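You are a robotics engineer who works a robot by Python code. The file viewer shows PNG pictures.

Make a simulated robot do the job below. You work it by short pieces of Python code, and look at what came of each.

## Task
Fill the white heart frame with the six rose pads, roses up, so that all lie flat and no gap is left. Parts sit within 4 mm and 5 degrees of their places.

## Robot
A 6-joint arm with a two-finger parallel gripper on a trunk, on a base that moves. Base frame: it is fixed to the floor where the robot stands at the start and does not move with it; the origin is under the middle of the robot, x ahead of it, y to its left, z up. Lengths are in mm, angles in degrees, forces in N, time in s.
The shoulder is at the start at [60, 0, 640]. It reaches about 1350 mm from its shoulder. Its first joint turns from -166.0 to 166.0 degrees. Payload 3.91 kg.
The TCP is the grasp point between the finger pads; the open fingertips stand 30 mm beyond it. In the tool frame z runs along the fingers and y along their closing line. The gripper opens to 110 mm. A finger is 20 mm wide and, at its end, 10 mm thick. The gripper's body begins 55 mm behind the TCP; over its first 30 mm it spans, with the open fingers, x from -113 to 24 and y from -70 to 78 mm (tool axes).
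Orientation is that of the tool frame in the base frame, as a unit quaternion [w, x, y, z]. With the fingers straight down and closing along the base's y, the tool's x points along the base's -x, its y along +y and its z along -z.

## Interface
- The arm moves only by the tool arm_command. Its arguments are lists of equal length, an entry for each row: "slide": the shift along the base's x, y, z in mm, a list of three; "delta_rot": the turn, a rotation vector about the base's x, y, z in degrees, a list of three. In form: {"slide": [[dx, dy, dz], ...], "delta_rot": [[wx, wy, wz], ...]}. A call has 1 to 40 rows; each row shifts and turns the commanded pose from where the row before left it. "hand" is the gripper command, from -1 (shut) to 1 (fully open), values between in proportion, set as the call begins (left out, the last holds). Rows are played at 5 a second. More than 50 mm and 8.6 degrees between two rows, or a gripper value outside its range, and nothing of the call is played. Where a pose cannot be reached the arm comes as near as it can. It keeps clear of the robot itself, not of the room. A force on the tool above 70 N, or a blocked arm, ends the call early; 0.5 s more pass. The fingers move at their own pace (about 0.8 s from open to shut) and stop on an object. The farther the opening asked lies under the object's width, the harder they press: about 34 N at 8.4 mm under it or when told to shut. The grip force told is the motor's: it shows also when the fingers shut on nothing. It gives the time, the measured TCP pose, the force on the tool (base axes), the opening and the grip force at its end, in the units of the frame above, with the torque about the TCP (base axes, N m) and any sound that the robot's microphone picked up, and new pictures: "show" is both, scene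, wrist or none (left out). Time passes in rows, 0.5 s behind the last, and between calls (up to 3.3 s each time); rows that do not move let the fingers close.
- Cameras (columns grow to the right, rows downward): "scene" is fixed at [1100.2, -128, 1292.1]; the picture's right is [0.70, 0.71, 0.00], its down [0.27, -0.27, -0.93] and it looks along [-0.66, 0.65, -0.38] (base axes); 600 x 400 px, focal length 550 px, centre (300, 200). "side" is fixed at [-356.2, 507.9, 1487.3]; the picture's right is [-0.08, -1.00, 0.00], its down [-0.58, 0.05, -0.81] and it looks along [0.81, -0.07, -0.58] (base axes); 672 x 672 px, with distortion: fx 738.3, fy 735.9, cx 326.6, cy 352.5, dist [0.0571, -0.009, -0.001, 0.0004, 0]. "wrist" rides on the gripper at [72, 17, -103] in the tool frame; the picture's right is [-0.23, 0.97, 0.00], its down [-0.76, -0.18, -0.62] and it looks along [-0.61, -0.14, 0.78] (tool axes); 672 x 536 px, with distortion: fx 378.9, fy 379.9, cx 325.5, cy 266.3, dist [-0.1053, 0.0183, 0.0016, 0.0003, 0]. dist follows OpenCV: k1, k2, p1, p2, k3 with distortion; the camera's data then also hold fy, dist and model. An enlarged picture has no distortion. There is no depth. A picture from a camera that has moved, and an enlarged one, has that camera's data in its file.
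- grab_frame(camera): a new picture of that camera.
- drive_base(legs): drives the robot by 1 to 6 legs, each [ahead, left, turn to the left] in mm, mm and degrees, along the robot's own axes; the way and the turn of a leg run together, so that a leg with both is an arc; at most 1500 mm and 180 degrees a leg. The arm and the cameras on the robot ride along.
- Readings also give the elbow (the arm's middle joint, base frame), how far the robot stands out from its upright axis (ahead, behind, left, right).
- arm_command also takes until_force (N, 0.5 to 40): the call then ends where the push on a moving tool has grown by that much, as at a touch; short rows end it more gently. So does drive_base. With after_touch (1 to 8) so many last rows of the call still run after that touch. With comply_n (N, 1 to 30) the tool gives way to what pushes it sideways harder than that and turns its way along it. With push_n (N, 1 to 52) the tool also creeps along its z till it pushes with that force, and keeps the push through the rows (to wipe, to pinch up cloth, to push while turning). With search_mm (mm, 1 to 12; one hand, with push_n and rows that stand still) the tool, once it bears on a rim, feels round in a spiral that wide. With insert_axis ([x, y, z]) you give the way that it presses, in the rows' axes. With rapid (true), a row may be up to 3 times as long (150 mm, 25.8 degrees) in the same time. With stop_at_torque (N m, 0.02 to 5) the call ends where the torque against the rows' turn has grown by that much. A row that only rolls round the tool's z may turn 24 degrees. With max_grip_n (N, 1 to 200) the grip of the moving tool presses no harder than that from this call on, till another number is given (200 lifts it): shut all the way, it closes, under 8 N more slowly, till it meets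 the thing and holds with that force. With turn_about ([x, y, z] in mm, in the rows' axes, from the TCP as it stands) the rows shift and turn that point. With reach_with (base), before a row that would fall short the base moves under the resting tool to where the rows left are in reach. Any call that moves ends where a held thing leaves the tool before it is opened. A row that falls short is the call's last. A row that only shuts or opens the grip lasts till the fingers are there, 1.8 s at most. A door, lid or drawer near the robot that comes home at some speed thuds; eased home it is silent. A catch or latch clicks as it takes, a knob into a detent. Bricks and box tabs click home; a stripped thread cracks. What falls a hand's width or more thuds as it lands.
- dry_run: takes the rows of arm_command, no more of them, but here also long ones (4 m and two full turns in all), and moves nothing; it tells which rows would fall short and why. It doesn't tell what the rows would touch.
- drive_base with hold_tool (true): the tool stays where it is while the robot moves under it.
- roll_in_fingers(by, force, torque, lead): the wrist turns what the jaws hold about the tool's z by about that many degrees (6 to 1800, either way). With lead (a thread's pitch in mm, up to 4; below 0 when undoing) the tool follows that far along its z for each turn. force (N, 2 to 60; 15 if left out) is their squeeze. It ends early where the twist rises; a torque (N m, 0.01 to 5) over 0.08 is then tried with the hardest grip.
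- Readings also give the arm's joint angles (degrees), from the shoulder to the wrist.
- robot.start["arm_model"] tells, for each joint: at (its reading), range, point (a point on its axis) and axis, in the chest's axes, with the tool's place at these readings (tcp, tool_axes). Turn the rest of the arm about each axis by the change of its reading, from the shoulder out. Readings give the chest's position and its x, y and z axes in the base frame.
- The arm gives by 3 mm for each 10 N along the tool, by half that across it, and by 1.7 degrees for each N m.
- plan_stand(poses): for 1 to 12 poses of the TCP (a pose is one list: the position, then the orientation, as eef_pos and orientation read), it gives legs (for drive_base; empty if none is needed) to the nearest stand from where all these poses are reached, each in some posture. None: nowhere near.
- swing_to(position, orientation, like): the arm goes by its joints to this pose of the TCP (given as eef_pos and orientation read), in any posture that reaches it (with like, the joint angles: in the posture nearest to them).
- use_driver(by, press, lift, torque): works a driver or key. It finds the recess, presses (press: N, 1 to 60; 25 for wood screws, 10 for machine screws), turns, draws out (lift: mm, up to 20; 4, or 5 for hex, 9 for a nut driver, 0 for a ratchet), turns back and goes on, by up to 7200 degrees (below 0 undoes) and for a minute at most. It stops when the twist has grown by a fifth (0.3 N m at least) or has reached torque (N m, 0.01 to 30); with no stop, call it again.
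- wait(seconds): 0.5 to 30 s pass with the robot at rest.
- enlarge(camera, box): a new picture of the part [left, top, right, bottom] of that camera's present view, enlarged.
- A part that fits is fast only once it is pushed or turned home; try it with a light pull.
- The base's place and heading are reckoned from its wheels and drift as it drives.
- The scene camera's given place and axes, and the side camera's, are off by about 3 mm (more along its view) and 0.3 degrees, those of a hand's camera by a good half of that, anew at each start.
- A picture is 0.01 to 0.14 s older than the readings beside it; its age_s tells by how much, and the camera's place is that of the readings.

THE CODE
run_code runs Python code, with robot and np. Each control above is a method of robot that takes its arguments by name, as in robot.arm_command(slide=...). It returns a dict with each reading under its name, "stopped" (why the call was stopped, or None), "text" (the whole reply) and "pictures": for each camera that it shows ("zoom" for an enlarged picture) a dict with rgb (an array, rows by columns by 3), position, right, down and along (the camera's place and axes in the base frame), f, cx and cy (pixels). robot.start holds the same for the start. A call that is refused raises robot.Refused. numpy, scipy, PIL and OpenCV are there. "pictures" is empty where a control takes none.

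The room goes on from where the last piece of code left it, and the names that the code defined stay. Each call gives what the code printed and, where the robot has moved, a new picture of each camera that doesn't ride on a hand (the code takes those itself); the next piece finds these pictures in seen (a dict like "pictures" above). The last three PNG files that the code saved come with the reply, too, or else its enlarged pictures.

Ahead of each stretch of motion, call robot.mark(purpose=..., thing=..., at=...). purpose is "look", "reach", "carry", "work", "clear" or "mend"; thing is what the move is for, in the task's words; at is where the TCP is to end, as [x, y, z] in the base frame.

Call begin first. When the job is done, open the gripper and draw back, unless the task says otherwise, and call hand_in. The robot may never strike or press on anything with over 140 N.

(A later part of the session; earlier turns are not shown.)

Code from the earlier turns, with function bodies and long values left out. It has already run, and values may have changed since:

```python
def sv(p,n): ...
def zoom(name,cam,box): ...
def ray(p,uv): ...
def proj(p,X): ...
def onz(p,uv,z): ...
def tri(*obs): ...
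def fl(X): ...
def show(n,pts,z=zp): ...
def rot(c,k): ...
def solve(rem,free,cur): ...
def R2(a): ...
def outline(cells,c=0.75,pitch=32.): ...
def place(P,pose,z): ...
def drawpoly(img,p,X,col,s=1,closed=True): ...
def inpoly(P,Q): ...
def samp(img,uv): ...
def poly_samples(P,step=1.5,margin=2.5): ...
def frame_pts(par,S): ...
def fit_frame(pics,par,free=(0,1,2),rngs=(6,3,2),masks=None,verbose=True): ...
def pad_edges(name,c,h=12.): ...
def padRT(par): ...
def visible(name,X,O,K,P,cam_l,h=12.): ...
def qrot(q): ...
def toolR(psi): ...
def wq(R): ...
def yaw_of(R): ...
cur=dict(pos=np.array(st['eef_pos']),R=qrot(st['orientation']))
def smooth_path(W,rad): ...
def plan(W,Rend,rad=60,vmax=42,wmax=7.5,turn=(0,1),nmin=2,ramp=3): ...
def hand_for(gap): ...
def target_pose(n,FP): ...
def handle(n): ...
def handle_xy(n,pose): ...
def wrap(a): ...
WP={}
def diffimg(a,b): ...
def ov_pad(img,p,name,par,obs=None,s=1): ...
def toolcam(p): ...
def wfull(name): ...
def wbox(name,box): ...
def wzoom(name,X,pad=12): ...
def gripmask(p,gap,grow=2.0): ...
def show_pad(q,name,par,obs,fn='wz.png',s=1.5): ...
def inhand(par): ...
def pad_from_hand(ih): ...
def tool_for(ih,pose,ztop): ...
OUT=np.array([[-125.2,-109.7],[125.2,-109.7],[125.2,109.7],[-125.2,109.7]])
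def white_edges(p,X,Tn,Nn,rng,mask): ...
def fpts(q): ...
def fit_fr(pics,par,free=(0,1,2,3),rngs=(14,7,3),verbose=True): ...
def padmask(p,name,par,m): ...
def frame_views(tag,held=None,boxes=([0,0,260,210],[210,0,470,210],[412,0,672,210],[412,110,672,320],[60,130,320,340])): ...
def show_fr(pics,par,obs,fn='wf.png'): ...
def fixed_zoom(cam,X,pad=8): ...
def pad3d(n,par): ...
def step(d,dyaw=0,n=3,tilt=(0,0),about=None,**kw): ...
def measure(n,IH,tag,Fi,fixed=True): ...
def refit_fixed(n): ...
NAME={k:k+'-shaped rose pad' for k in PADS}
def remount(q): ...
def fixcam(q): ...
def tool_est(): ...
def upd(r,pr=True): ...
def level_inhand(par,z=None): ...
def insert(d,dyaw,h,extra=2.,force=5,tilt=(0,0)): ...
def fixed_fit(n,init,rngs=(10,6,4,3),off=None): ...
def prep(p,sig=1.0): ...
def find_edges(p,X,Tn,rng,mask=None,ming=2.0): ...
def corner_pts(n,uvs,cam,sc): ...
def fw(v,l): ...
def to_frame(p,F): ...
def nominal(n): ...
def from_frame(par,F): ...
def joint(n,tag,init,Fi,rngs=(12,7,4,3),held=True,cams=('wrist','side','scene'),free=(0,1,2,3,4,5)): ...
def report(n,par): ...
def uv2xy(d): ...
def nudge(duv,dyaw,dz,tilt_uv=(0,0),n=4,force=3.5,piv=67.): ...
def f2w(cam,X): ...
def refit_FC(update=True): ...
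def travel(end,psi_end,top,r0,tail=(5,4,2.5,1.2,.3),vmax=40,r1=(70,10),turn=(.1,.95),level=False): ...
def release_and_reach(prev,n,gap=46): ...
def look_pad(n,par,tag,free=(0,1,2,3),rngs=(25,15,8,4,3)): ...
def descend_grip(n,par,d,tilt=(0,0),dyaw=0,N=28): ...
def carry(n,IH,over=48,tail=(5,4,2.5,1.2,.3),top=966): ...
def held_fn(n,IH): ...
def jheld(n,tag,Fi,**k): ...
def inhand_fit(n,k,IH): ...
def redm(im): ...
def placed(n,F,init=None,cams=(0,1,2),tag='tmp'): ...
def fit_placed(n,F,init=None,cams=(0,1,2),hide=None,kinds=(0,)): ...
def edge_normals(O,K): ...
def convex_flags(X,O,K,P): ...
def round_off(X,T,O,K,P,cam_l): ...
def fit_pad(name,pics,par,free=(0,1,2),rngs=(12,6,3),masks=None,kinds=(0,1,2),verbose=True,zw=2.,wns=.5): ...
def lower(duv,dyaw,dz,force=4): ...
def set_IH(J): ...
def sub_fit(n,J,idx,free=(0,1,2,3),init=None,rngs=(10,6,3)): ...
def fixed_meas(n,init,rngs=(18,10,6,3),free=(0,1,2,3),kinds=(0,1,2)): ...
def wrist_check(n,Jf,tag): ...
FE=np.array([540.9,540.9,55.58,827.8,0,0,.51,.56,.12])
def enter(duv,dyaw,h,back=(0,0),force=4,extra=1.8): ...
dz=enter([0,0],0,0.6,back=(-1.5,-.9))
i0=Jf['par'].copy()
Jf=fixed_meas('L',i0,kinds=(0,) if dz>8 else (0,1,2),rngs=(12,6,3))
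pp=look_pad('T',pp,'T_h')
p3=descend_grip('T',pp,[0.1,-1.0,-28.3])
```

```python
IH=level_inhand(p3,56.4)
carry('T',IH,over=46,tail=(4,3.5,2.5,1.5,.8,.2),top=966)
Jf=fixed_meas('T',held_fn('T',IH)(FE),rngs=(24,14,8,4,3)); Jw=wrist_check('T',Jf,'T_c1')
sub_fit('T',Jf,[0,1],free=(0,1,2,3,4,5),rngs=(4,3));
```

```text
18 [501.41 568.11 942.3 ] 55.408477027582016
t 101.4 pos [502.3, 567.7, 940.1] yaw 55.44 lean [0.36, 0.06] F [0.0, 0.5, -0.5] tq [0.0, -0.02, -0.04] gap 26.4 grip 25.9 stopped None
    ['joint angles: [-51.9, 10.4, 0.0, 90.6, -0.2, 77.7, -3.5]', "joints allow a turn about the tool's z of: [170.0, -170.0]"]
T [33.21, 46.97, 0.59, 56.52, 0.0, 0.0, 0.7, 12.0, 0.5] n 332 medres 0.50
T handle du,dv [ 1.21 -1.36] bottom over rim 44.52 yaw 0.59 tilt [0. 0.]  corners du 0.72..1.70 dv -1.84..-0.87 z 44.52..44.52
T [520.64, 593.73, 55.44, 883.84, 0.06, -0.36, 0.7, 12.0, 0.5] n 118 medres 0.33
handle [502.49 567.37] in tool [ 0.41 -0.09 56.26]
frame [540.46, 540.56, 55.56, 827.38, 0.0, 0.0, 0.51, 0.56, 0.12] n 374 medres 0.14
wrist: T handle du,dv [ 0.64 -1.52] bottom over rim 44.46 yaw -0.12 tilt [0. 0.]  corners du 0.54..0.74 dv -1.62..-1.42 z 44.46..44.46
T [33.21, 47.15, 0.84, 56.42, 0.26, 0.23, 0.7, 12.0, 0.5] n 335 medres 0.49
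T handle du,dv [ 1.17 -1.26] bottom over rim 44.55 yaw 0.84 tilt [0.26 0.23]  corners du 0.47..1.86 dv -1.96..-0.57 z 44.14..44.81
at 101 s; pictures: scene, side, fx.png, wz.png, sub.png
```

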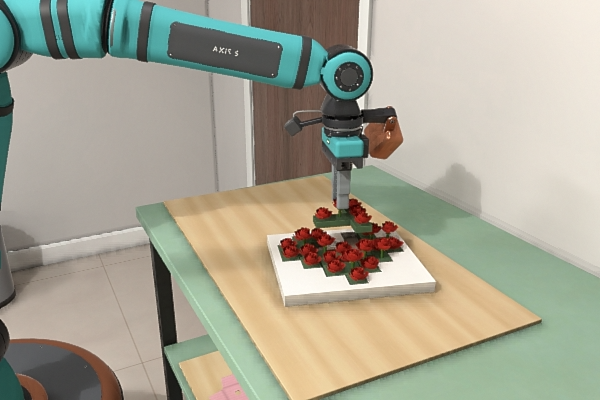

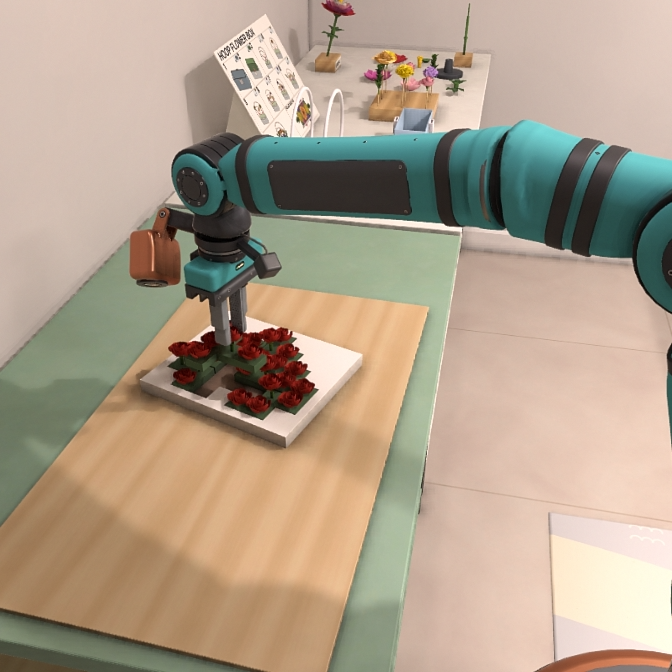

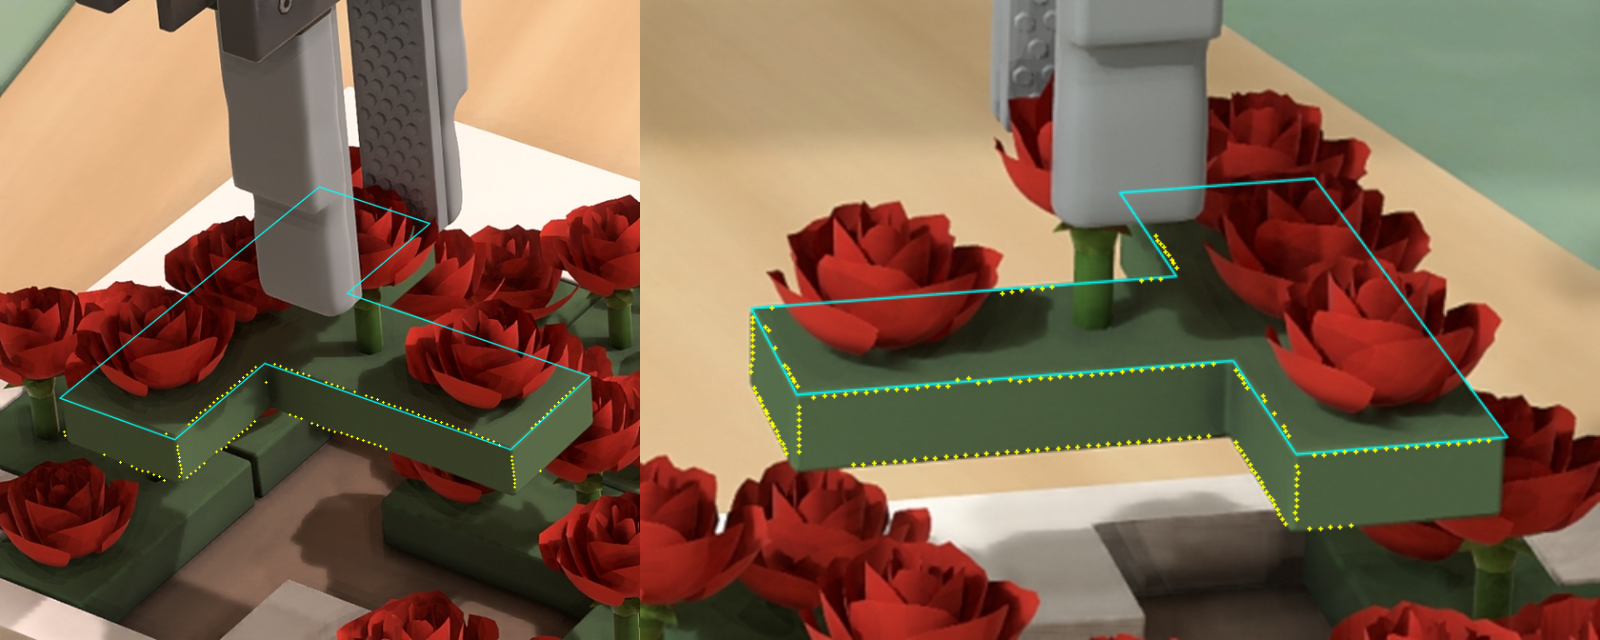

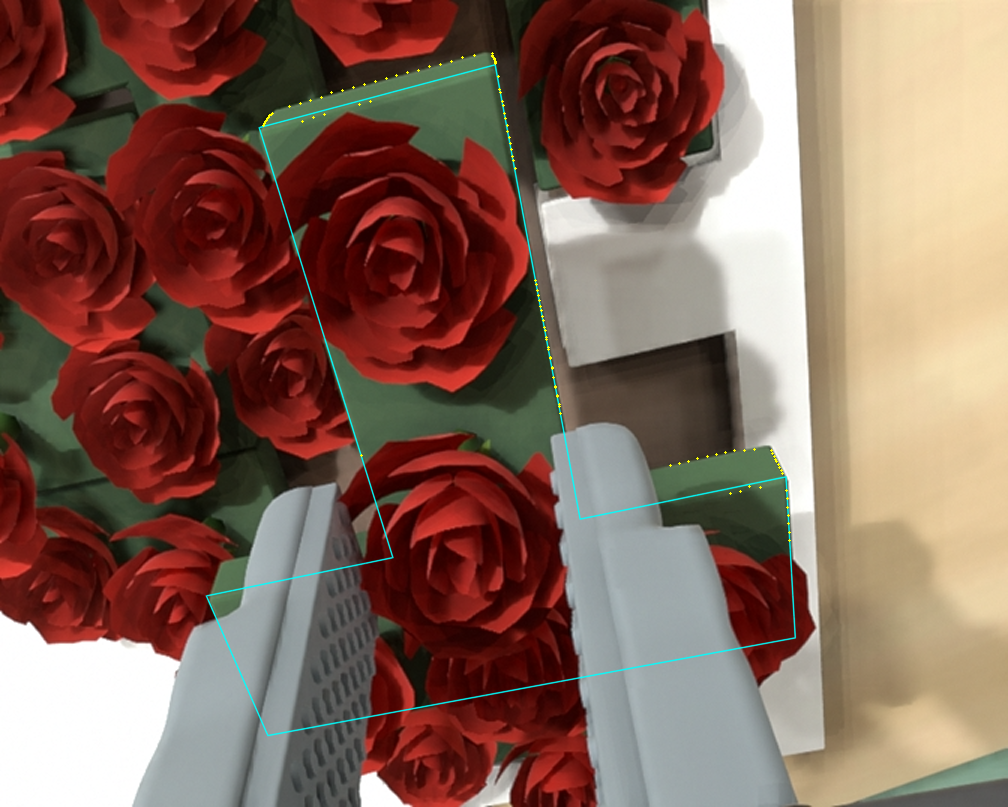

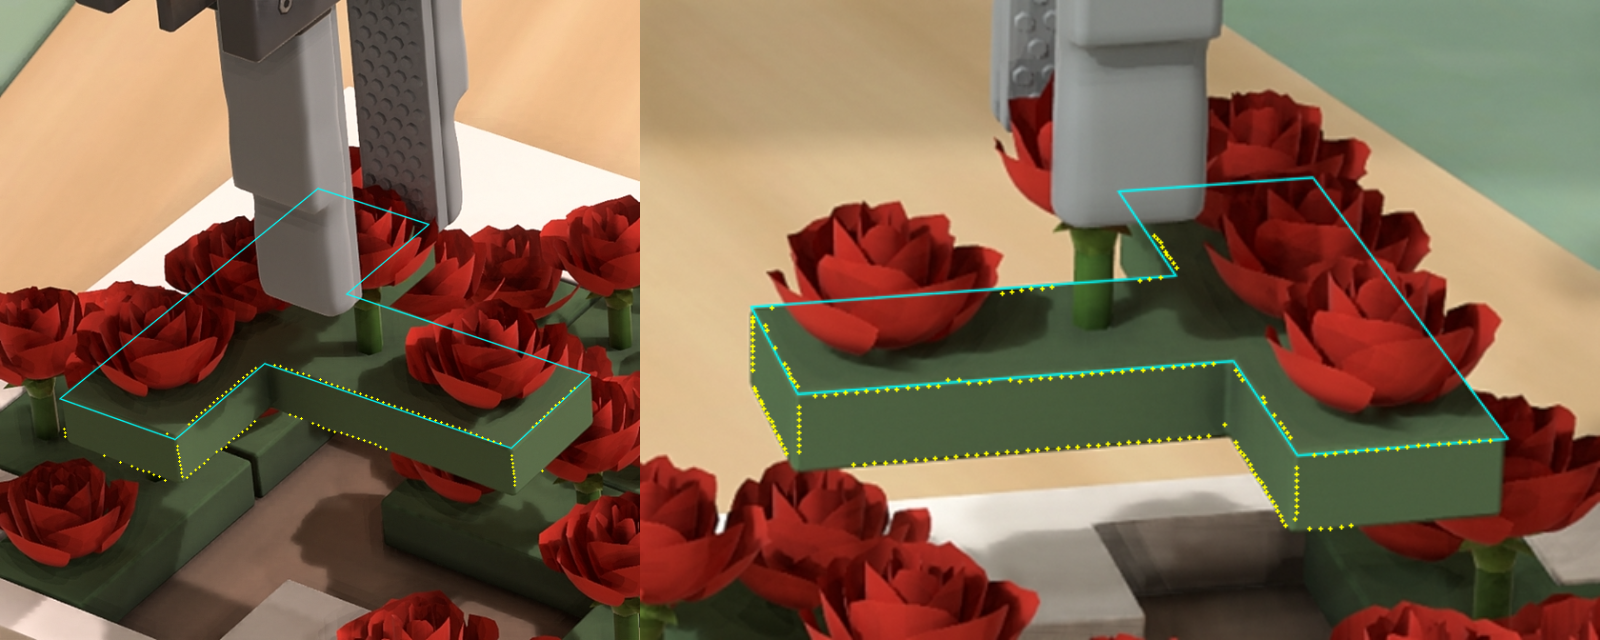

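```python
IH=inhand(Jw['pw'])
lower([-.5,1.1],-.1,43.2)
i0=Jf['par'].copy(); i0[:4]+=[-.7,1.3,-.4,-42.3]
Jw0=Jw
Jf=fixed_meas('T',i0,rngs=(14,8,4,3)); Jw=wrist_check('T',Jf,'T_c2')
```

```text
t 104.4 pos [500.7, 567.9, 898.9] yaw 55.44 lean [0.36, 0.06] F [1.3, -0.5, -0.5] tq [-0.04, -0.01, 0.0] gap 26.4 grip 25.4 stopped None
    ['joint angles: [-52.1, 11.0, 0.0, 94.3, -0.2, 73.4, -3.3]', "joints allow a turn about the tool's z of: [170.0, -170.0]"]
T [32.09, 48.96, 0.17, 14.6, 0.0, 0.0, 0.7, 12.0, 0.5] n 243 medres 0.52
T handle du,dv [0.09 0.87] bottom over rim 2.60 yaw 0.17 tilt [0. 0.]  corners du -0.05..0.23 dv 0.73..1.00 z 2.60..2.60
T [518.92, 593.95, 55.62, 842.64, 0.06, -0.36, 0.7, 12.0, 0.5] n 99 medres 0.40
handle [500.84 567.54] in tool [ 0.46 -0.06 56.26]
frame [541.3, 540.08, 55.59, 828.21, 0.0, 0.0, 0.51, 0.56, 0.12] n 239 medres 0.14
wrist: T handle du,dv [-0.2  0.9] bottom over rim 2.43 yaw 0.02 tilt [0. 0.]  corners du -0.22..-0.18 dv 0.88..0.92 z 2.43..2.43
at 104 s; pictures: scene, side, fx.png, wz.png
```

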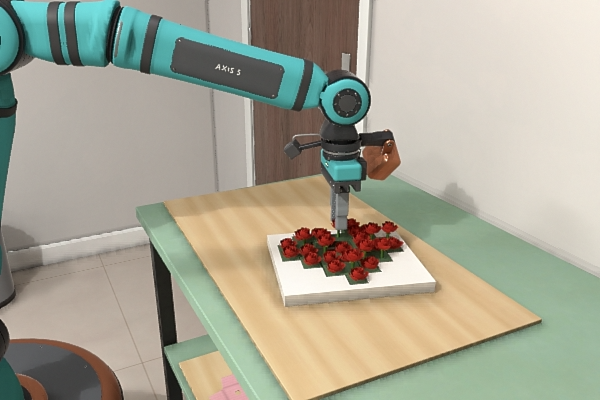

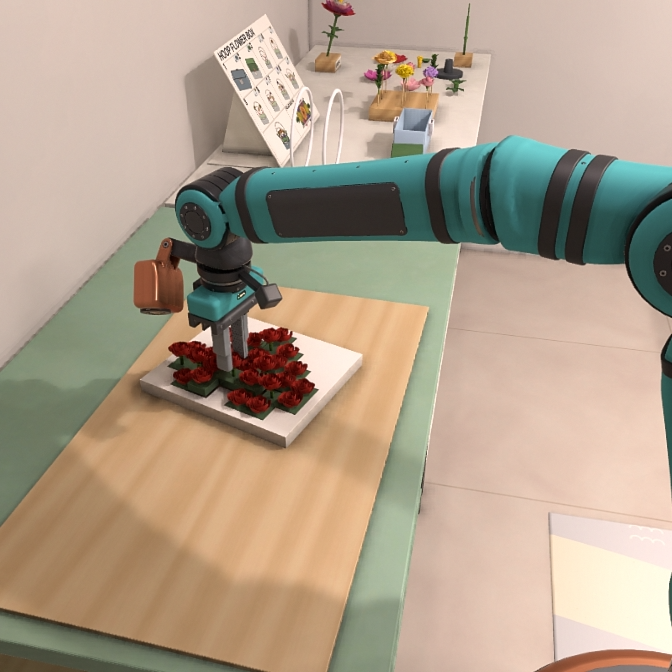

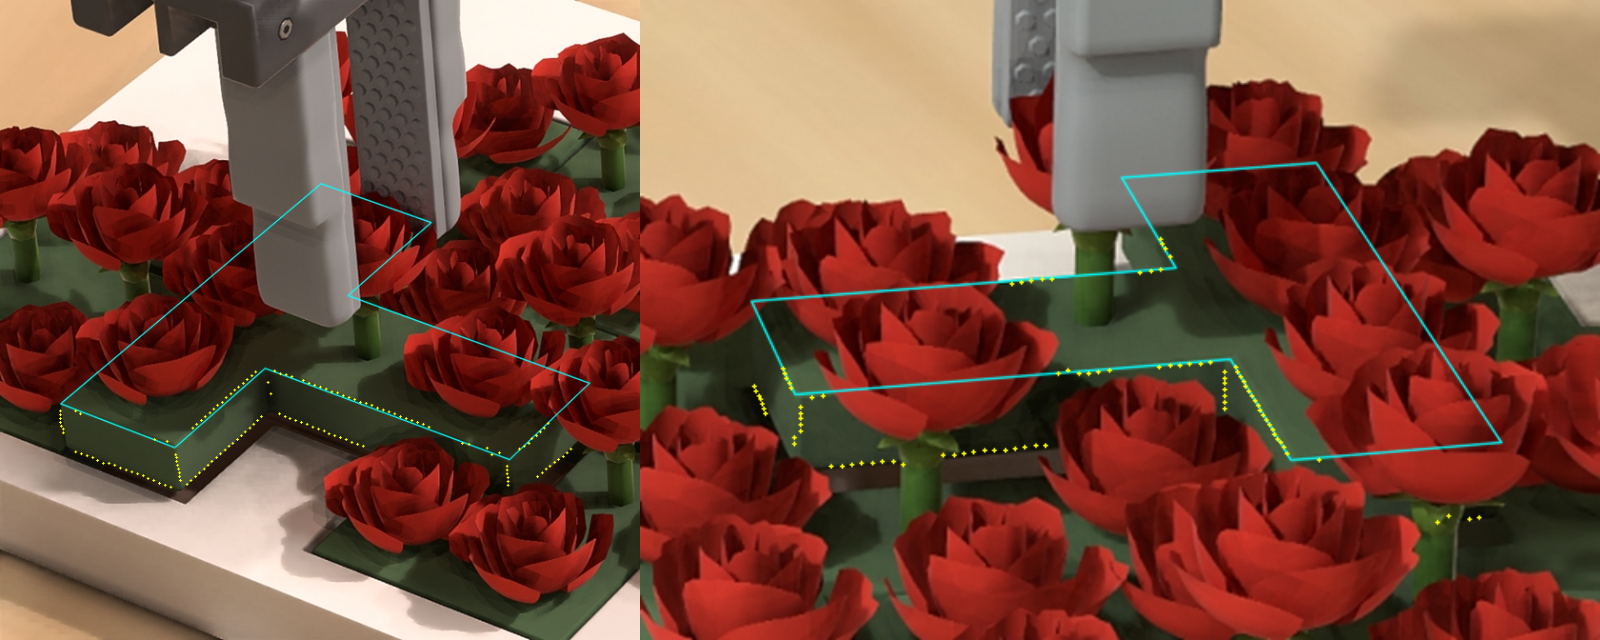

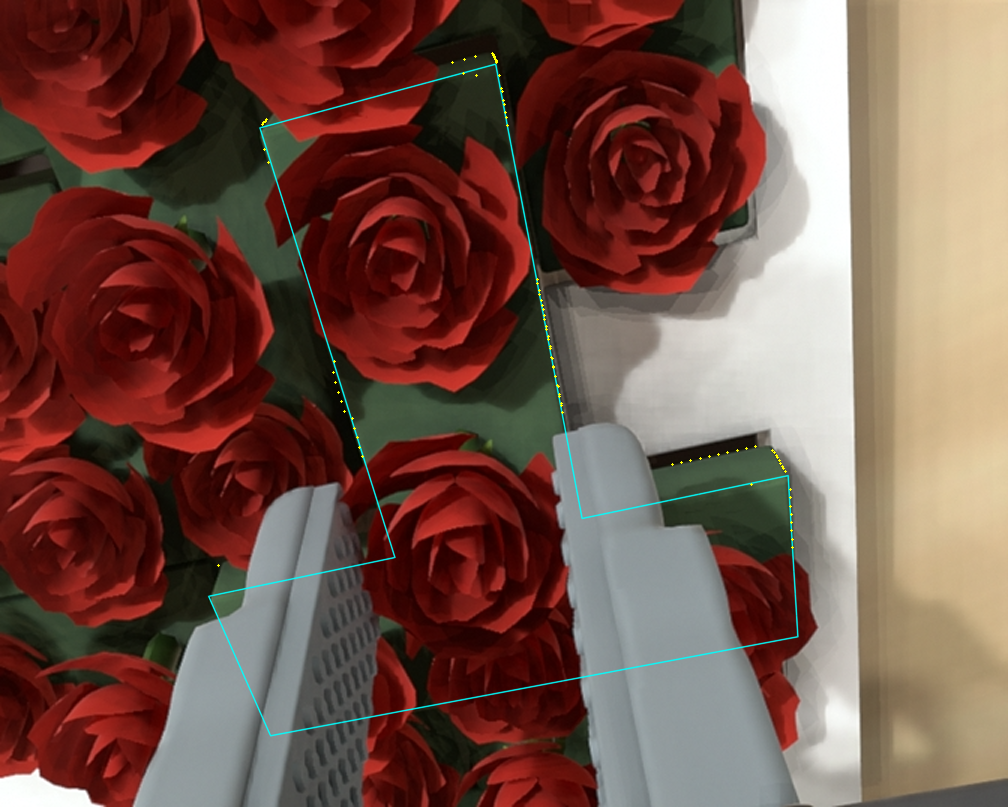

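```python
nudge([.4,-.65],0,1.2,n=4)
i0=Jf['par'].copy(); i0[:4]+=[.4,-.7,0,-1.1]
Jf=fixed_meas('T',i0,rngs=(10,6,3)); Jw=wrist_check('T',Jf,'T_c3')
```

```text
t 105.6 pos [503.5, 568.8, 896.0] yaw 55.44 lean [0.36, 0.06] F [-0.4, -0.2, -0.6] tq [-0.01, 0.02, -0.02] gap 26.4 grip 25.8 stopped None
    ['joint angles: [-52.0, 11.2, 0.0, 94.3, -0.2, 73.3, -3.4]', "joints allow a turn about the tool's z of: [170.0, -170.0]"]
T [33.2, 48.03, 0.35, 12.92, 0.0, 0.0, 0.7, 12.0, 0.5] n 234 medres 0.55
T handle du,dv [ 1.2  -0.16] bottom over rim 0.92 yaw 0.35 tilt [0. 0.]  corners du 0.91..1.49 dv -0.45..0.13 z 0.92..0.92
T [521.63, 594.98, 55.66, 839.74, 0.06, -0.36, 0.7, 12.0, 0.5] n 101 medres 0.49
handle [503.58 568.56] in tool [ 0.4   0.05 56.26]
frame [542.49, 540.53, 55.6, 826.97, 0.0, 0.0, 0.51, 0.56, 0.12] n 252 medres 0.13
wrist: T handle du,dv [ 1.14 -0.06] bottom over rim 0.77 yaw 0.06 tilt [0. 0.]  corners du 1.09..1.19 dv -0.11..-0.01 z 0.77..0.77
at 106 s; pictures: scene, side, fx.png, wz.png
```

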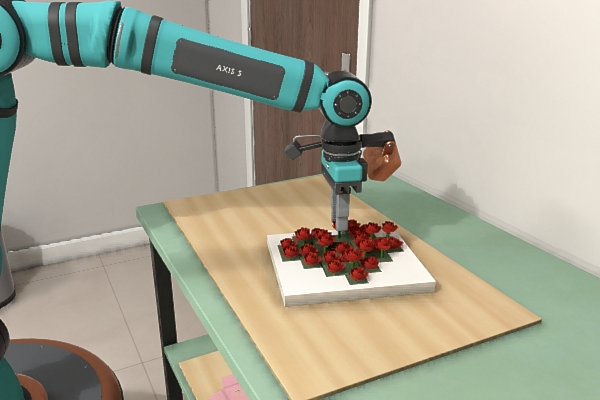

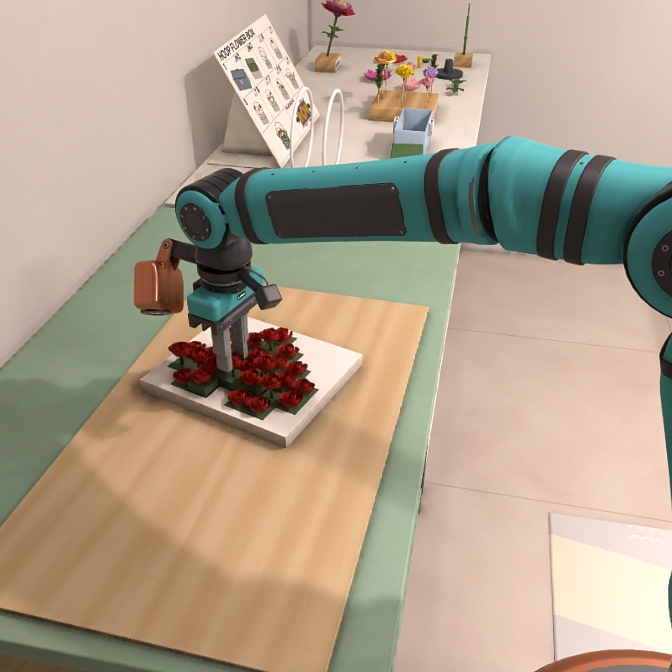

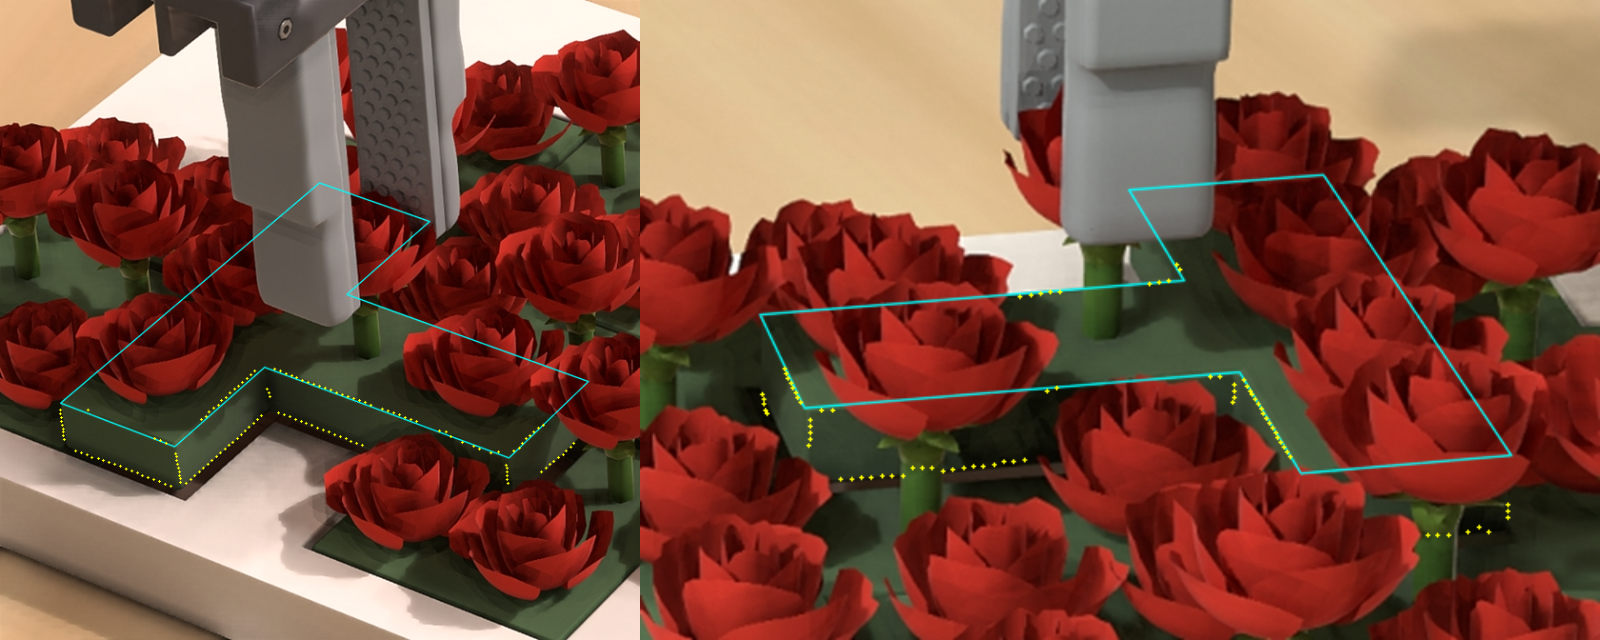

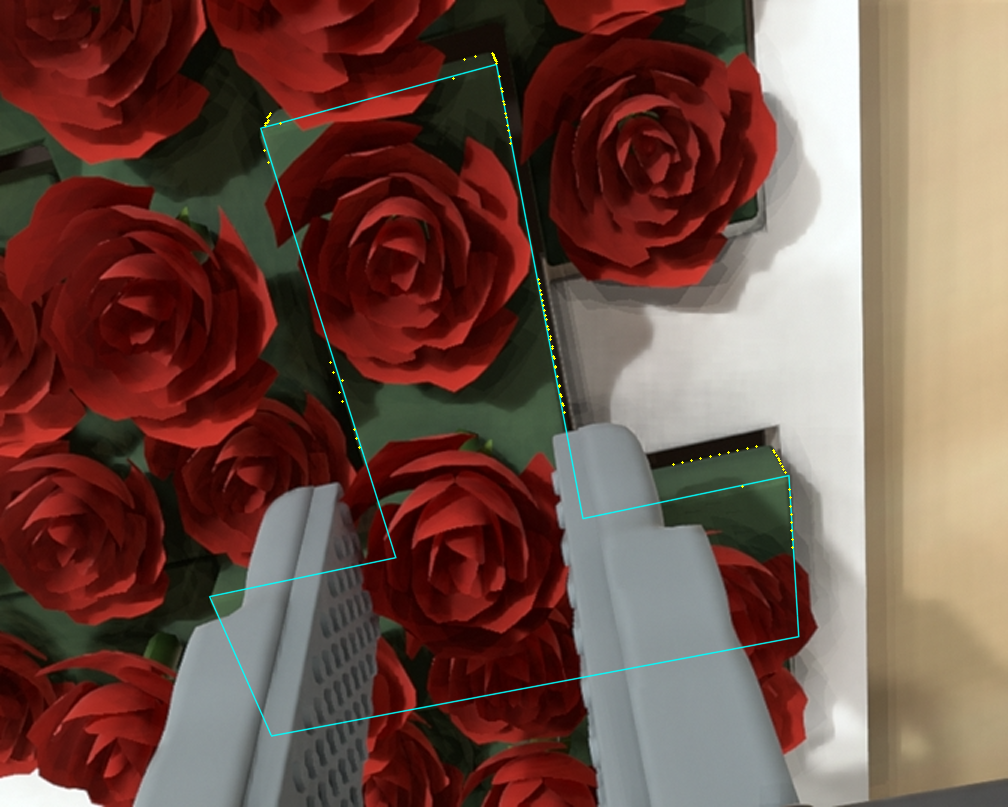

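```python
dz=enter([-.4,0],0,0.85,back=(-.3,0))
i0=Jf['par'].copy(); i0[3]=-.4 if dz>8 else i0[3]-dz
i0[0]-=.7
Jf=fixed_meas('T',i0,kinds=(0,) if dz>8 else (0,1,2),rngs=(10,6,3))
wfull('T_c4_full'); sv(wbox('T_c4',[170,20,490,275]),'wz.png')
```

```text
t 108.0 pos [500.7, 567.3, 883.7] yaw 55.18 lean [0.31, -0.1] F [-0.3, -0.7, 0.8] tq [-0.02, 0.11, -0.04] gap 26.4 grip 25.2 stopped None
    ['joint angles: [-52.0, 11.3, 0.0, 95.4, -0.1, 72.1, -3.4]', "joints allow a turn about the tool's z of: [170.0, -170.0]"]
went down 12.3 of the 13.2 to the floor
T [32.39, 48.44, 0.36, -0.3, 0.0, 0.0, 0.7, 12.0, 0.5] n 97 medres 0.43
T handle du,dv [0.39 0.24] bottom over rim -12.30 yaw 0.36 tilt [0. 0.]  corners du 0.09..0.69 dv -0.05..0.54 z -12.30..-12.30
at 108 s; pictures: scene, side, fx.png, wz.png
```

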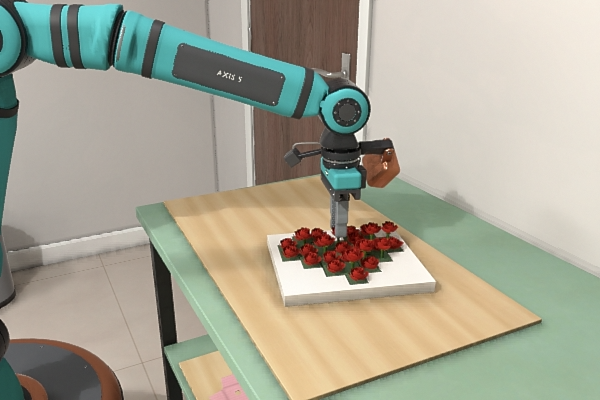

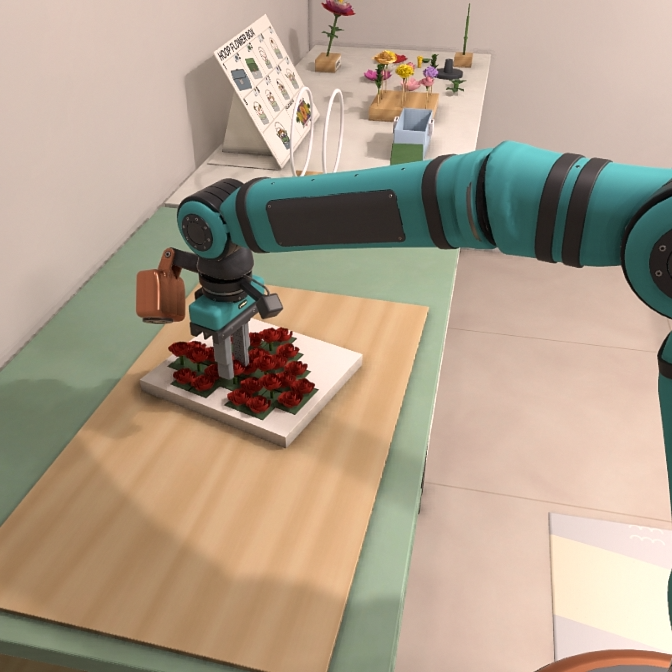

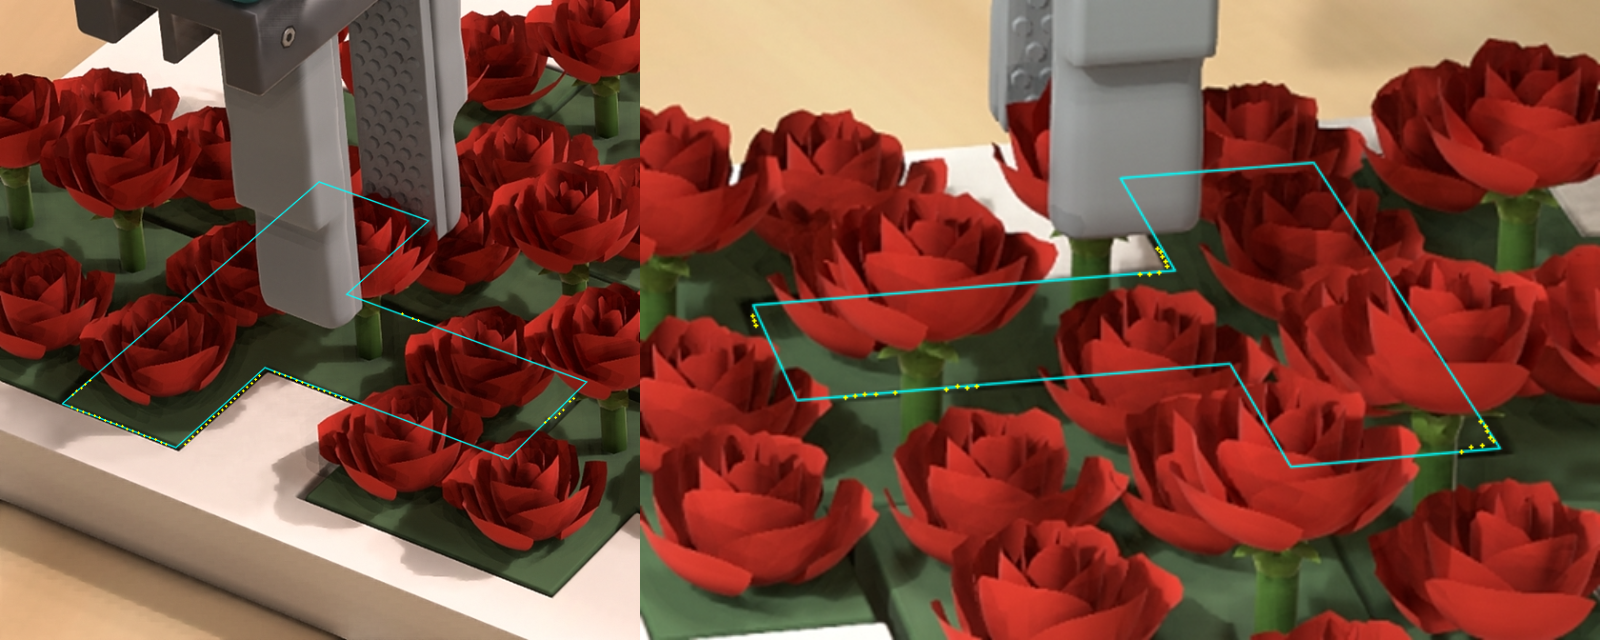

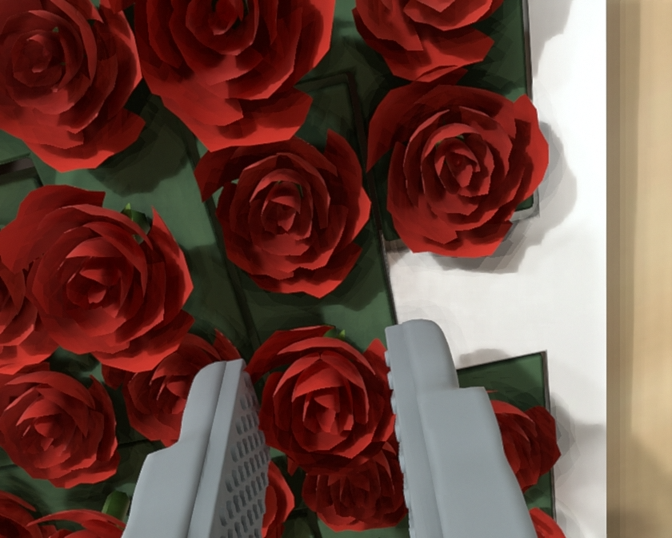

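```python
p0=cur['pos'].copy(); end=np.array([520,520,1060.])
robot.mark(purpose='clear',thing=NAME['T'],at=end.tolist())
upd(robot.arm_command(slide=[[0,0,0],[0,0,.5],[0,0,7],[0,0,16.5]],delta_rot=[[0,0,0]]*4,hand=hand_for(42)))
rows=plan([np.r_[cur['pos'][:2],990],end],cur['R'],rad=[(40,60)],vmax=36,ramp=2)
upd(robot.arm_command(**rows))
wfull('end_full'); R_,t_=padRT(FE[:6]); X=np.c_[OUT,np.zeros(4)]@R_.T+t_
sv(wzoom('end',X,6),'e0.png')
zoom('e1','side',[130,290,375,460]); zoom('e2','scene',[255,205,450,320])
```

```text
t 109.5 pos [500.7, 567.9, 907.2] yaw 55.18 lean [0.15, -0.05] F [0.9, -0.7, 0.1] tq [0.01, 0.0, -0.01] gap 42.1 grip 0.1 stopped None
    ['joint angles: [-52.1, 10.9, 0.0, 93.6, -0.1, 74.4, -3.3]', "joints allow a turn about the tool's z of: [170.0, -170.0]"]
t 111.2 pos [521.0, 520.1, 1061.0] yaw 55.18 lean [0.15, -0.05] F [0.2, -0.5, 0.0] tq [0.02, -0.01, 0.0] gap 42.1 grip 0.1 stopped None
    ['joint angles: [-48.1, 7.7, 0.0, 81.6, 0.1, 89.5, -7.2]', "joints allow a turn about the tool's z of: [180.0, -160.0]"]
e1 2.75 times; it has an f, cx and cy of its own (672, 672, 3)
e2 3.08 times; it has an f, cx and cy of its own (400, 600, 3)
at 111 s; pictures: scene, side, e0.png, e1.png, e2.png
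```

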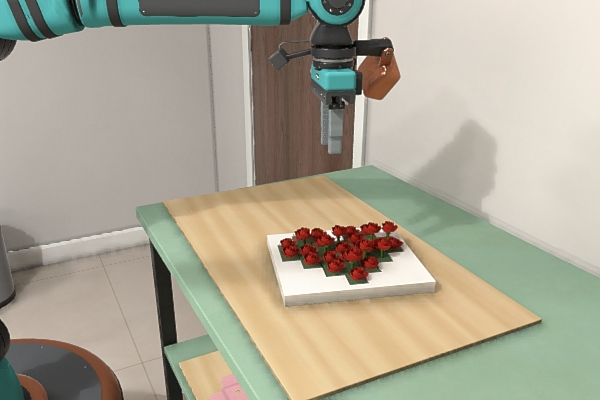

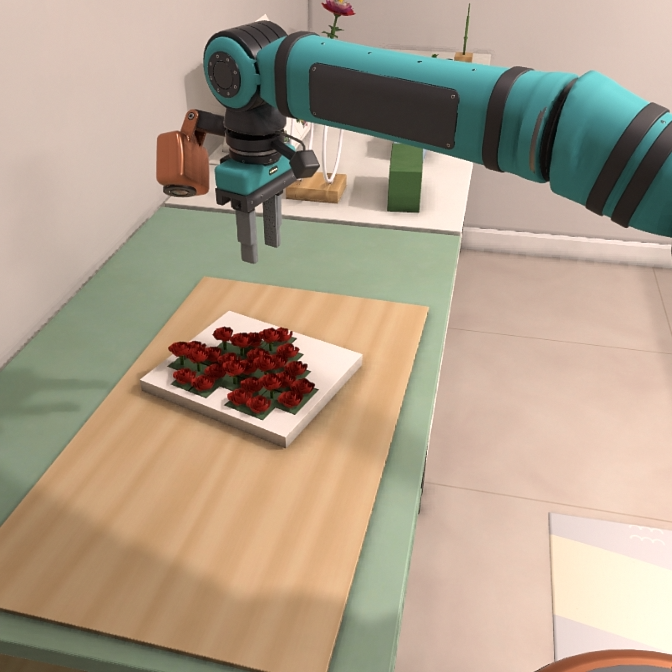

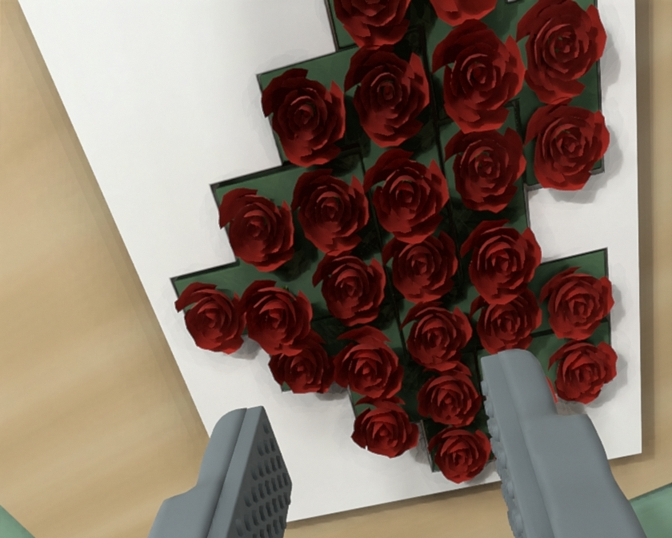

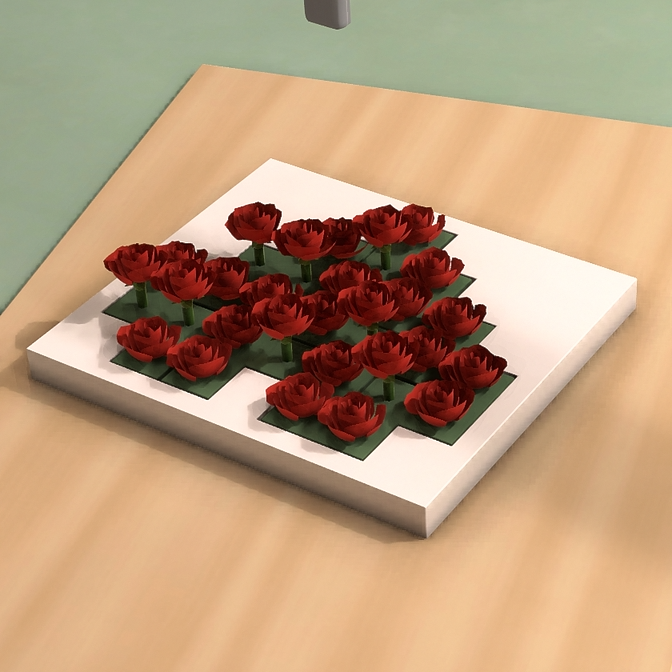

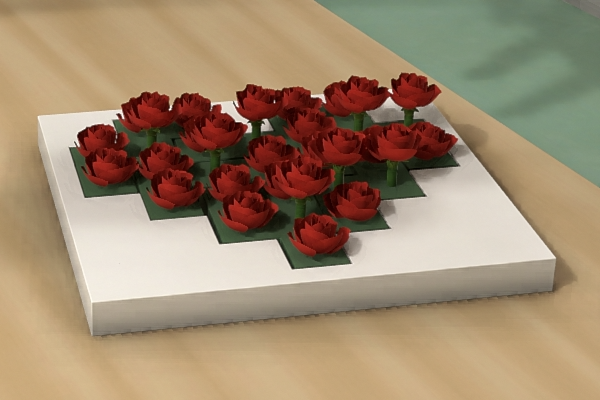

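```python
refit_FC()
q=WP['end']; prep(q); q['fmask']=gripmask(q,cur['r']['finger_gap'])|q['_red']
F,obs=fit_fr([q],FE,free=(0,1,2,3),rngs=(12,6,3))
last={'Z':(.5,.15),'P':(1.4,-.1),'S':(.7,-.3),'W':(-.1,.3),'L':(-.9,-.35),'T':(.4,.2)}
for n in 'ZPSWLT':
    i0=nominal(n); i0[:2]+=last[n]
    par,views,ms=placed(n,F,i0)
    par,obs=fit_pad(n,views,par,free=(0,1,2,3),rngs=(6,4,3),masks=ms,kinds=(0,),zw=.3,verbose=False); report(n,par)
zoom('e3','side',[150,315,330,430]);
```

```text
side frame shift since start [-0.04 -0.06 -0.02] n 532
scene frame shift since start [-0.06 -0.08  0.01] n 498
frame [541.83, 540.16, 55.41, 829.02, 0.0, 0.0, 0.51, 0.56, 0.12] n 287 medres 0.12
Z handle du,dv [ 1.12 -0.07] bottom over rim -12.50 yaw -0.03 tilt [0. 0.]  corners du 1.10..1.15 dv -0.09..-0.05 z -12.50..-12.50
P handle du,dv [ 1.07 -0.66] bottom over rim -12.19 yaw -0.73 tilt [0. 0.]  corners du 0.47..1.68 dv -0.86..-0.05 z -12.19..-12.19
S handle du,dv [0.87 0.54] bottom over rim -12.43 yaw -0.13 tilt [0. 0.]  corners du 0.76..0.98 dv 0.47..0.61 z -12.43..-12.43
W handle du,dv [-0.61  0.35] bottom over rim -12.29 yaw 0.16 tilt [0. 0.]  corners du -0.75..-0.47 dv 0.21..0.49 z -12.29..-12.29
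L handle du,dv [-0.91 -0.29] bottom over rim -12.11 yaw 0.19 tilt [0. 0.]  corners du -0.96..-0.75 dv -0.45..-0.13 z -12.11..-12.11
T handle du,dv [-0.29 -0.  ] bottom over rim -12.29 yaw 0.58 tilt [0. 0.]  corners du -0.78..0.19 dv -0.48..0.48 z -12.29..-12.29
e3 3.74 times; it has an f, cx and cy of its own (672, 672, 3)
at 111 s; pictures: e3.png
```

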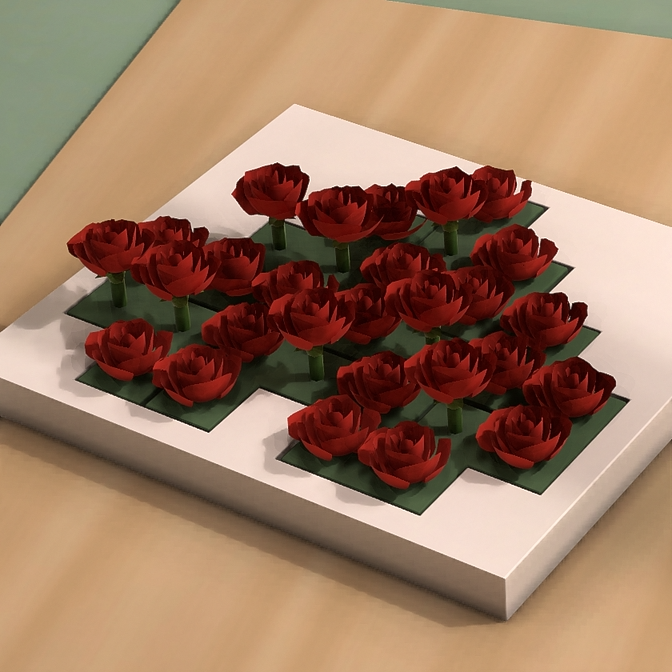

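Request:
hand_in()

```text
Handed in.
```

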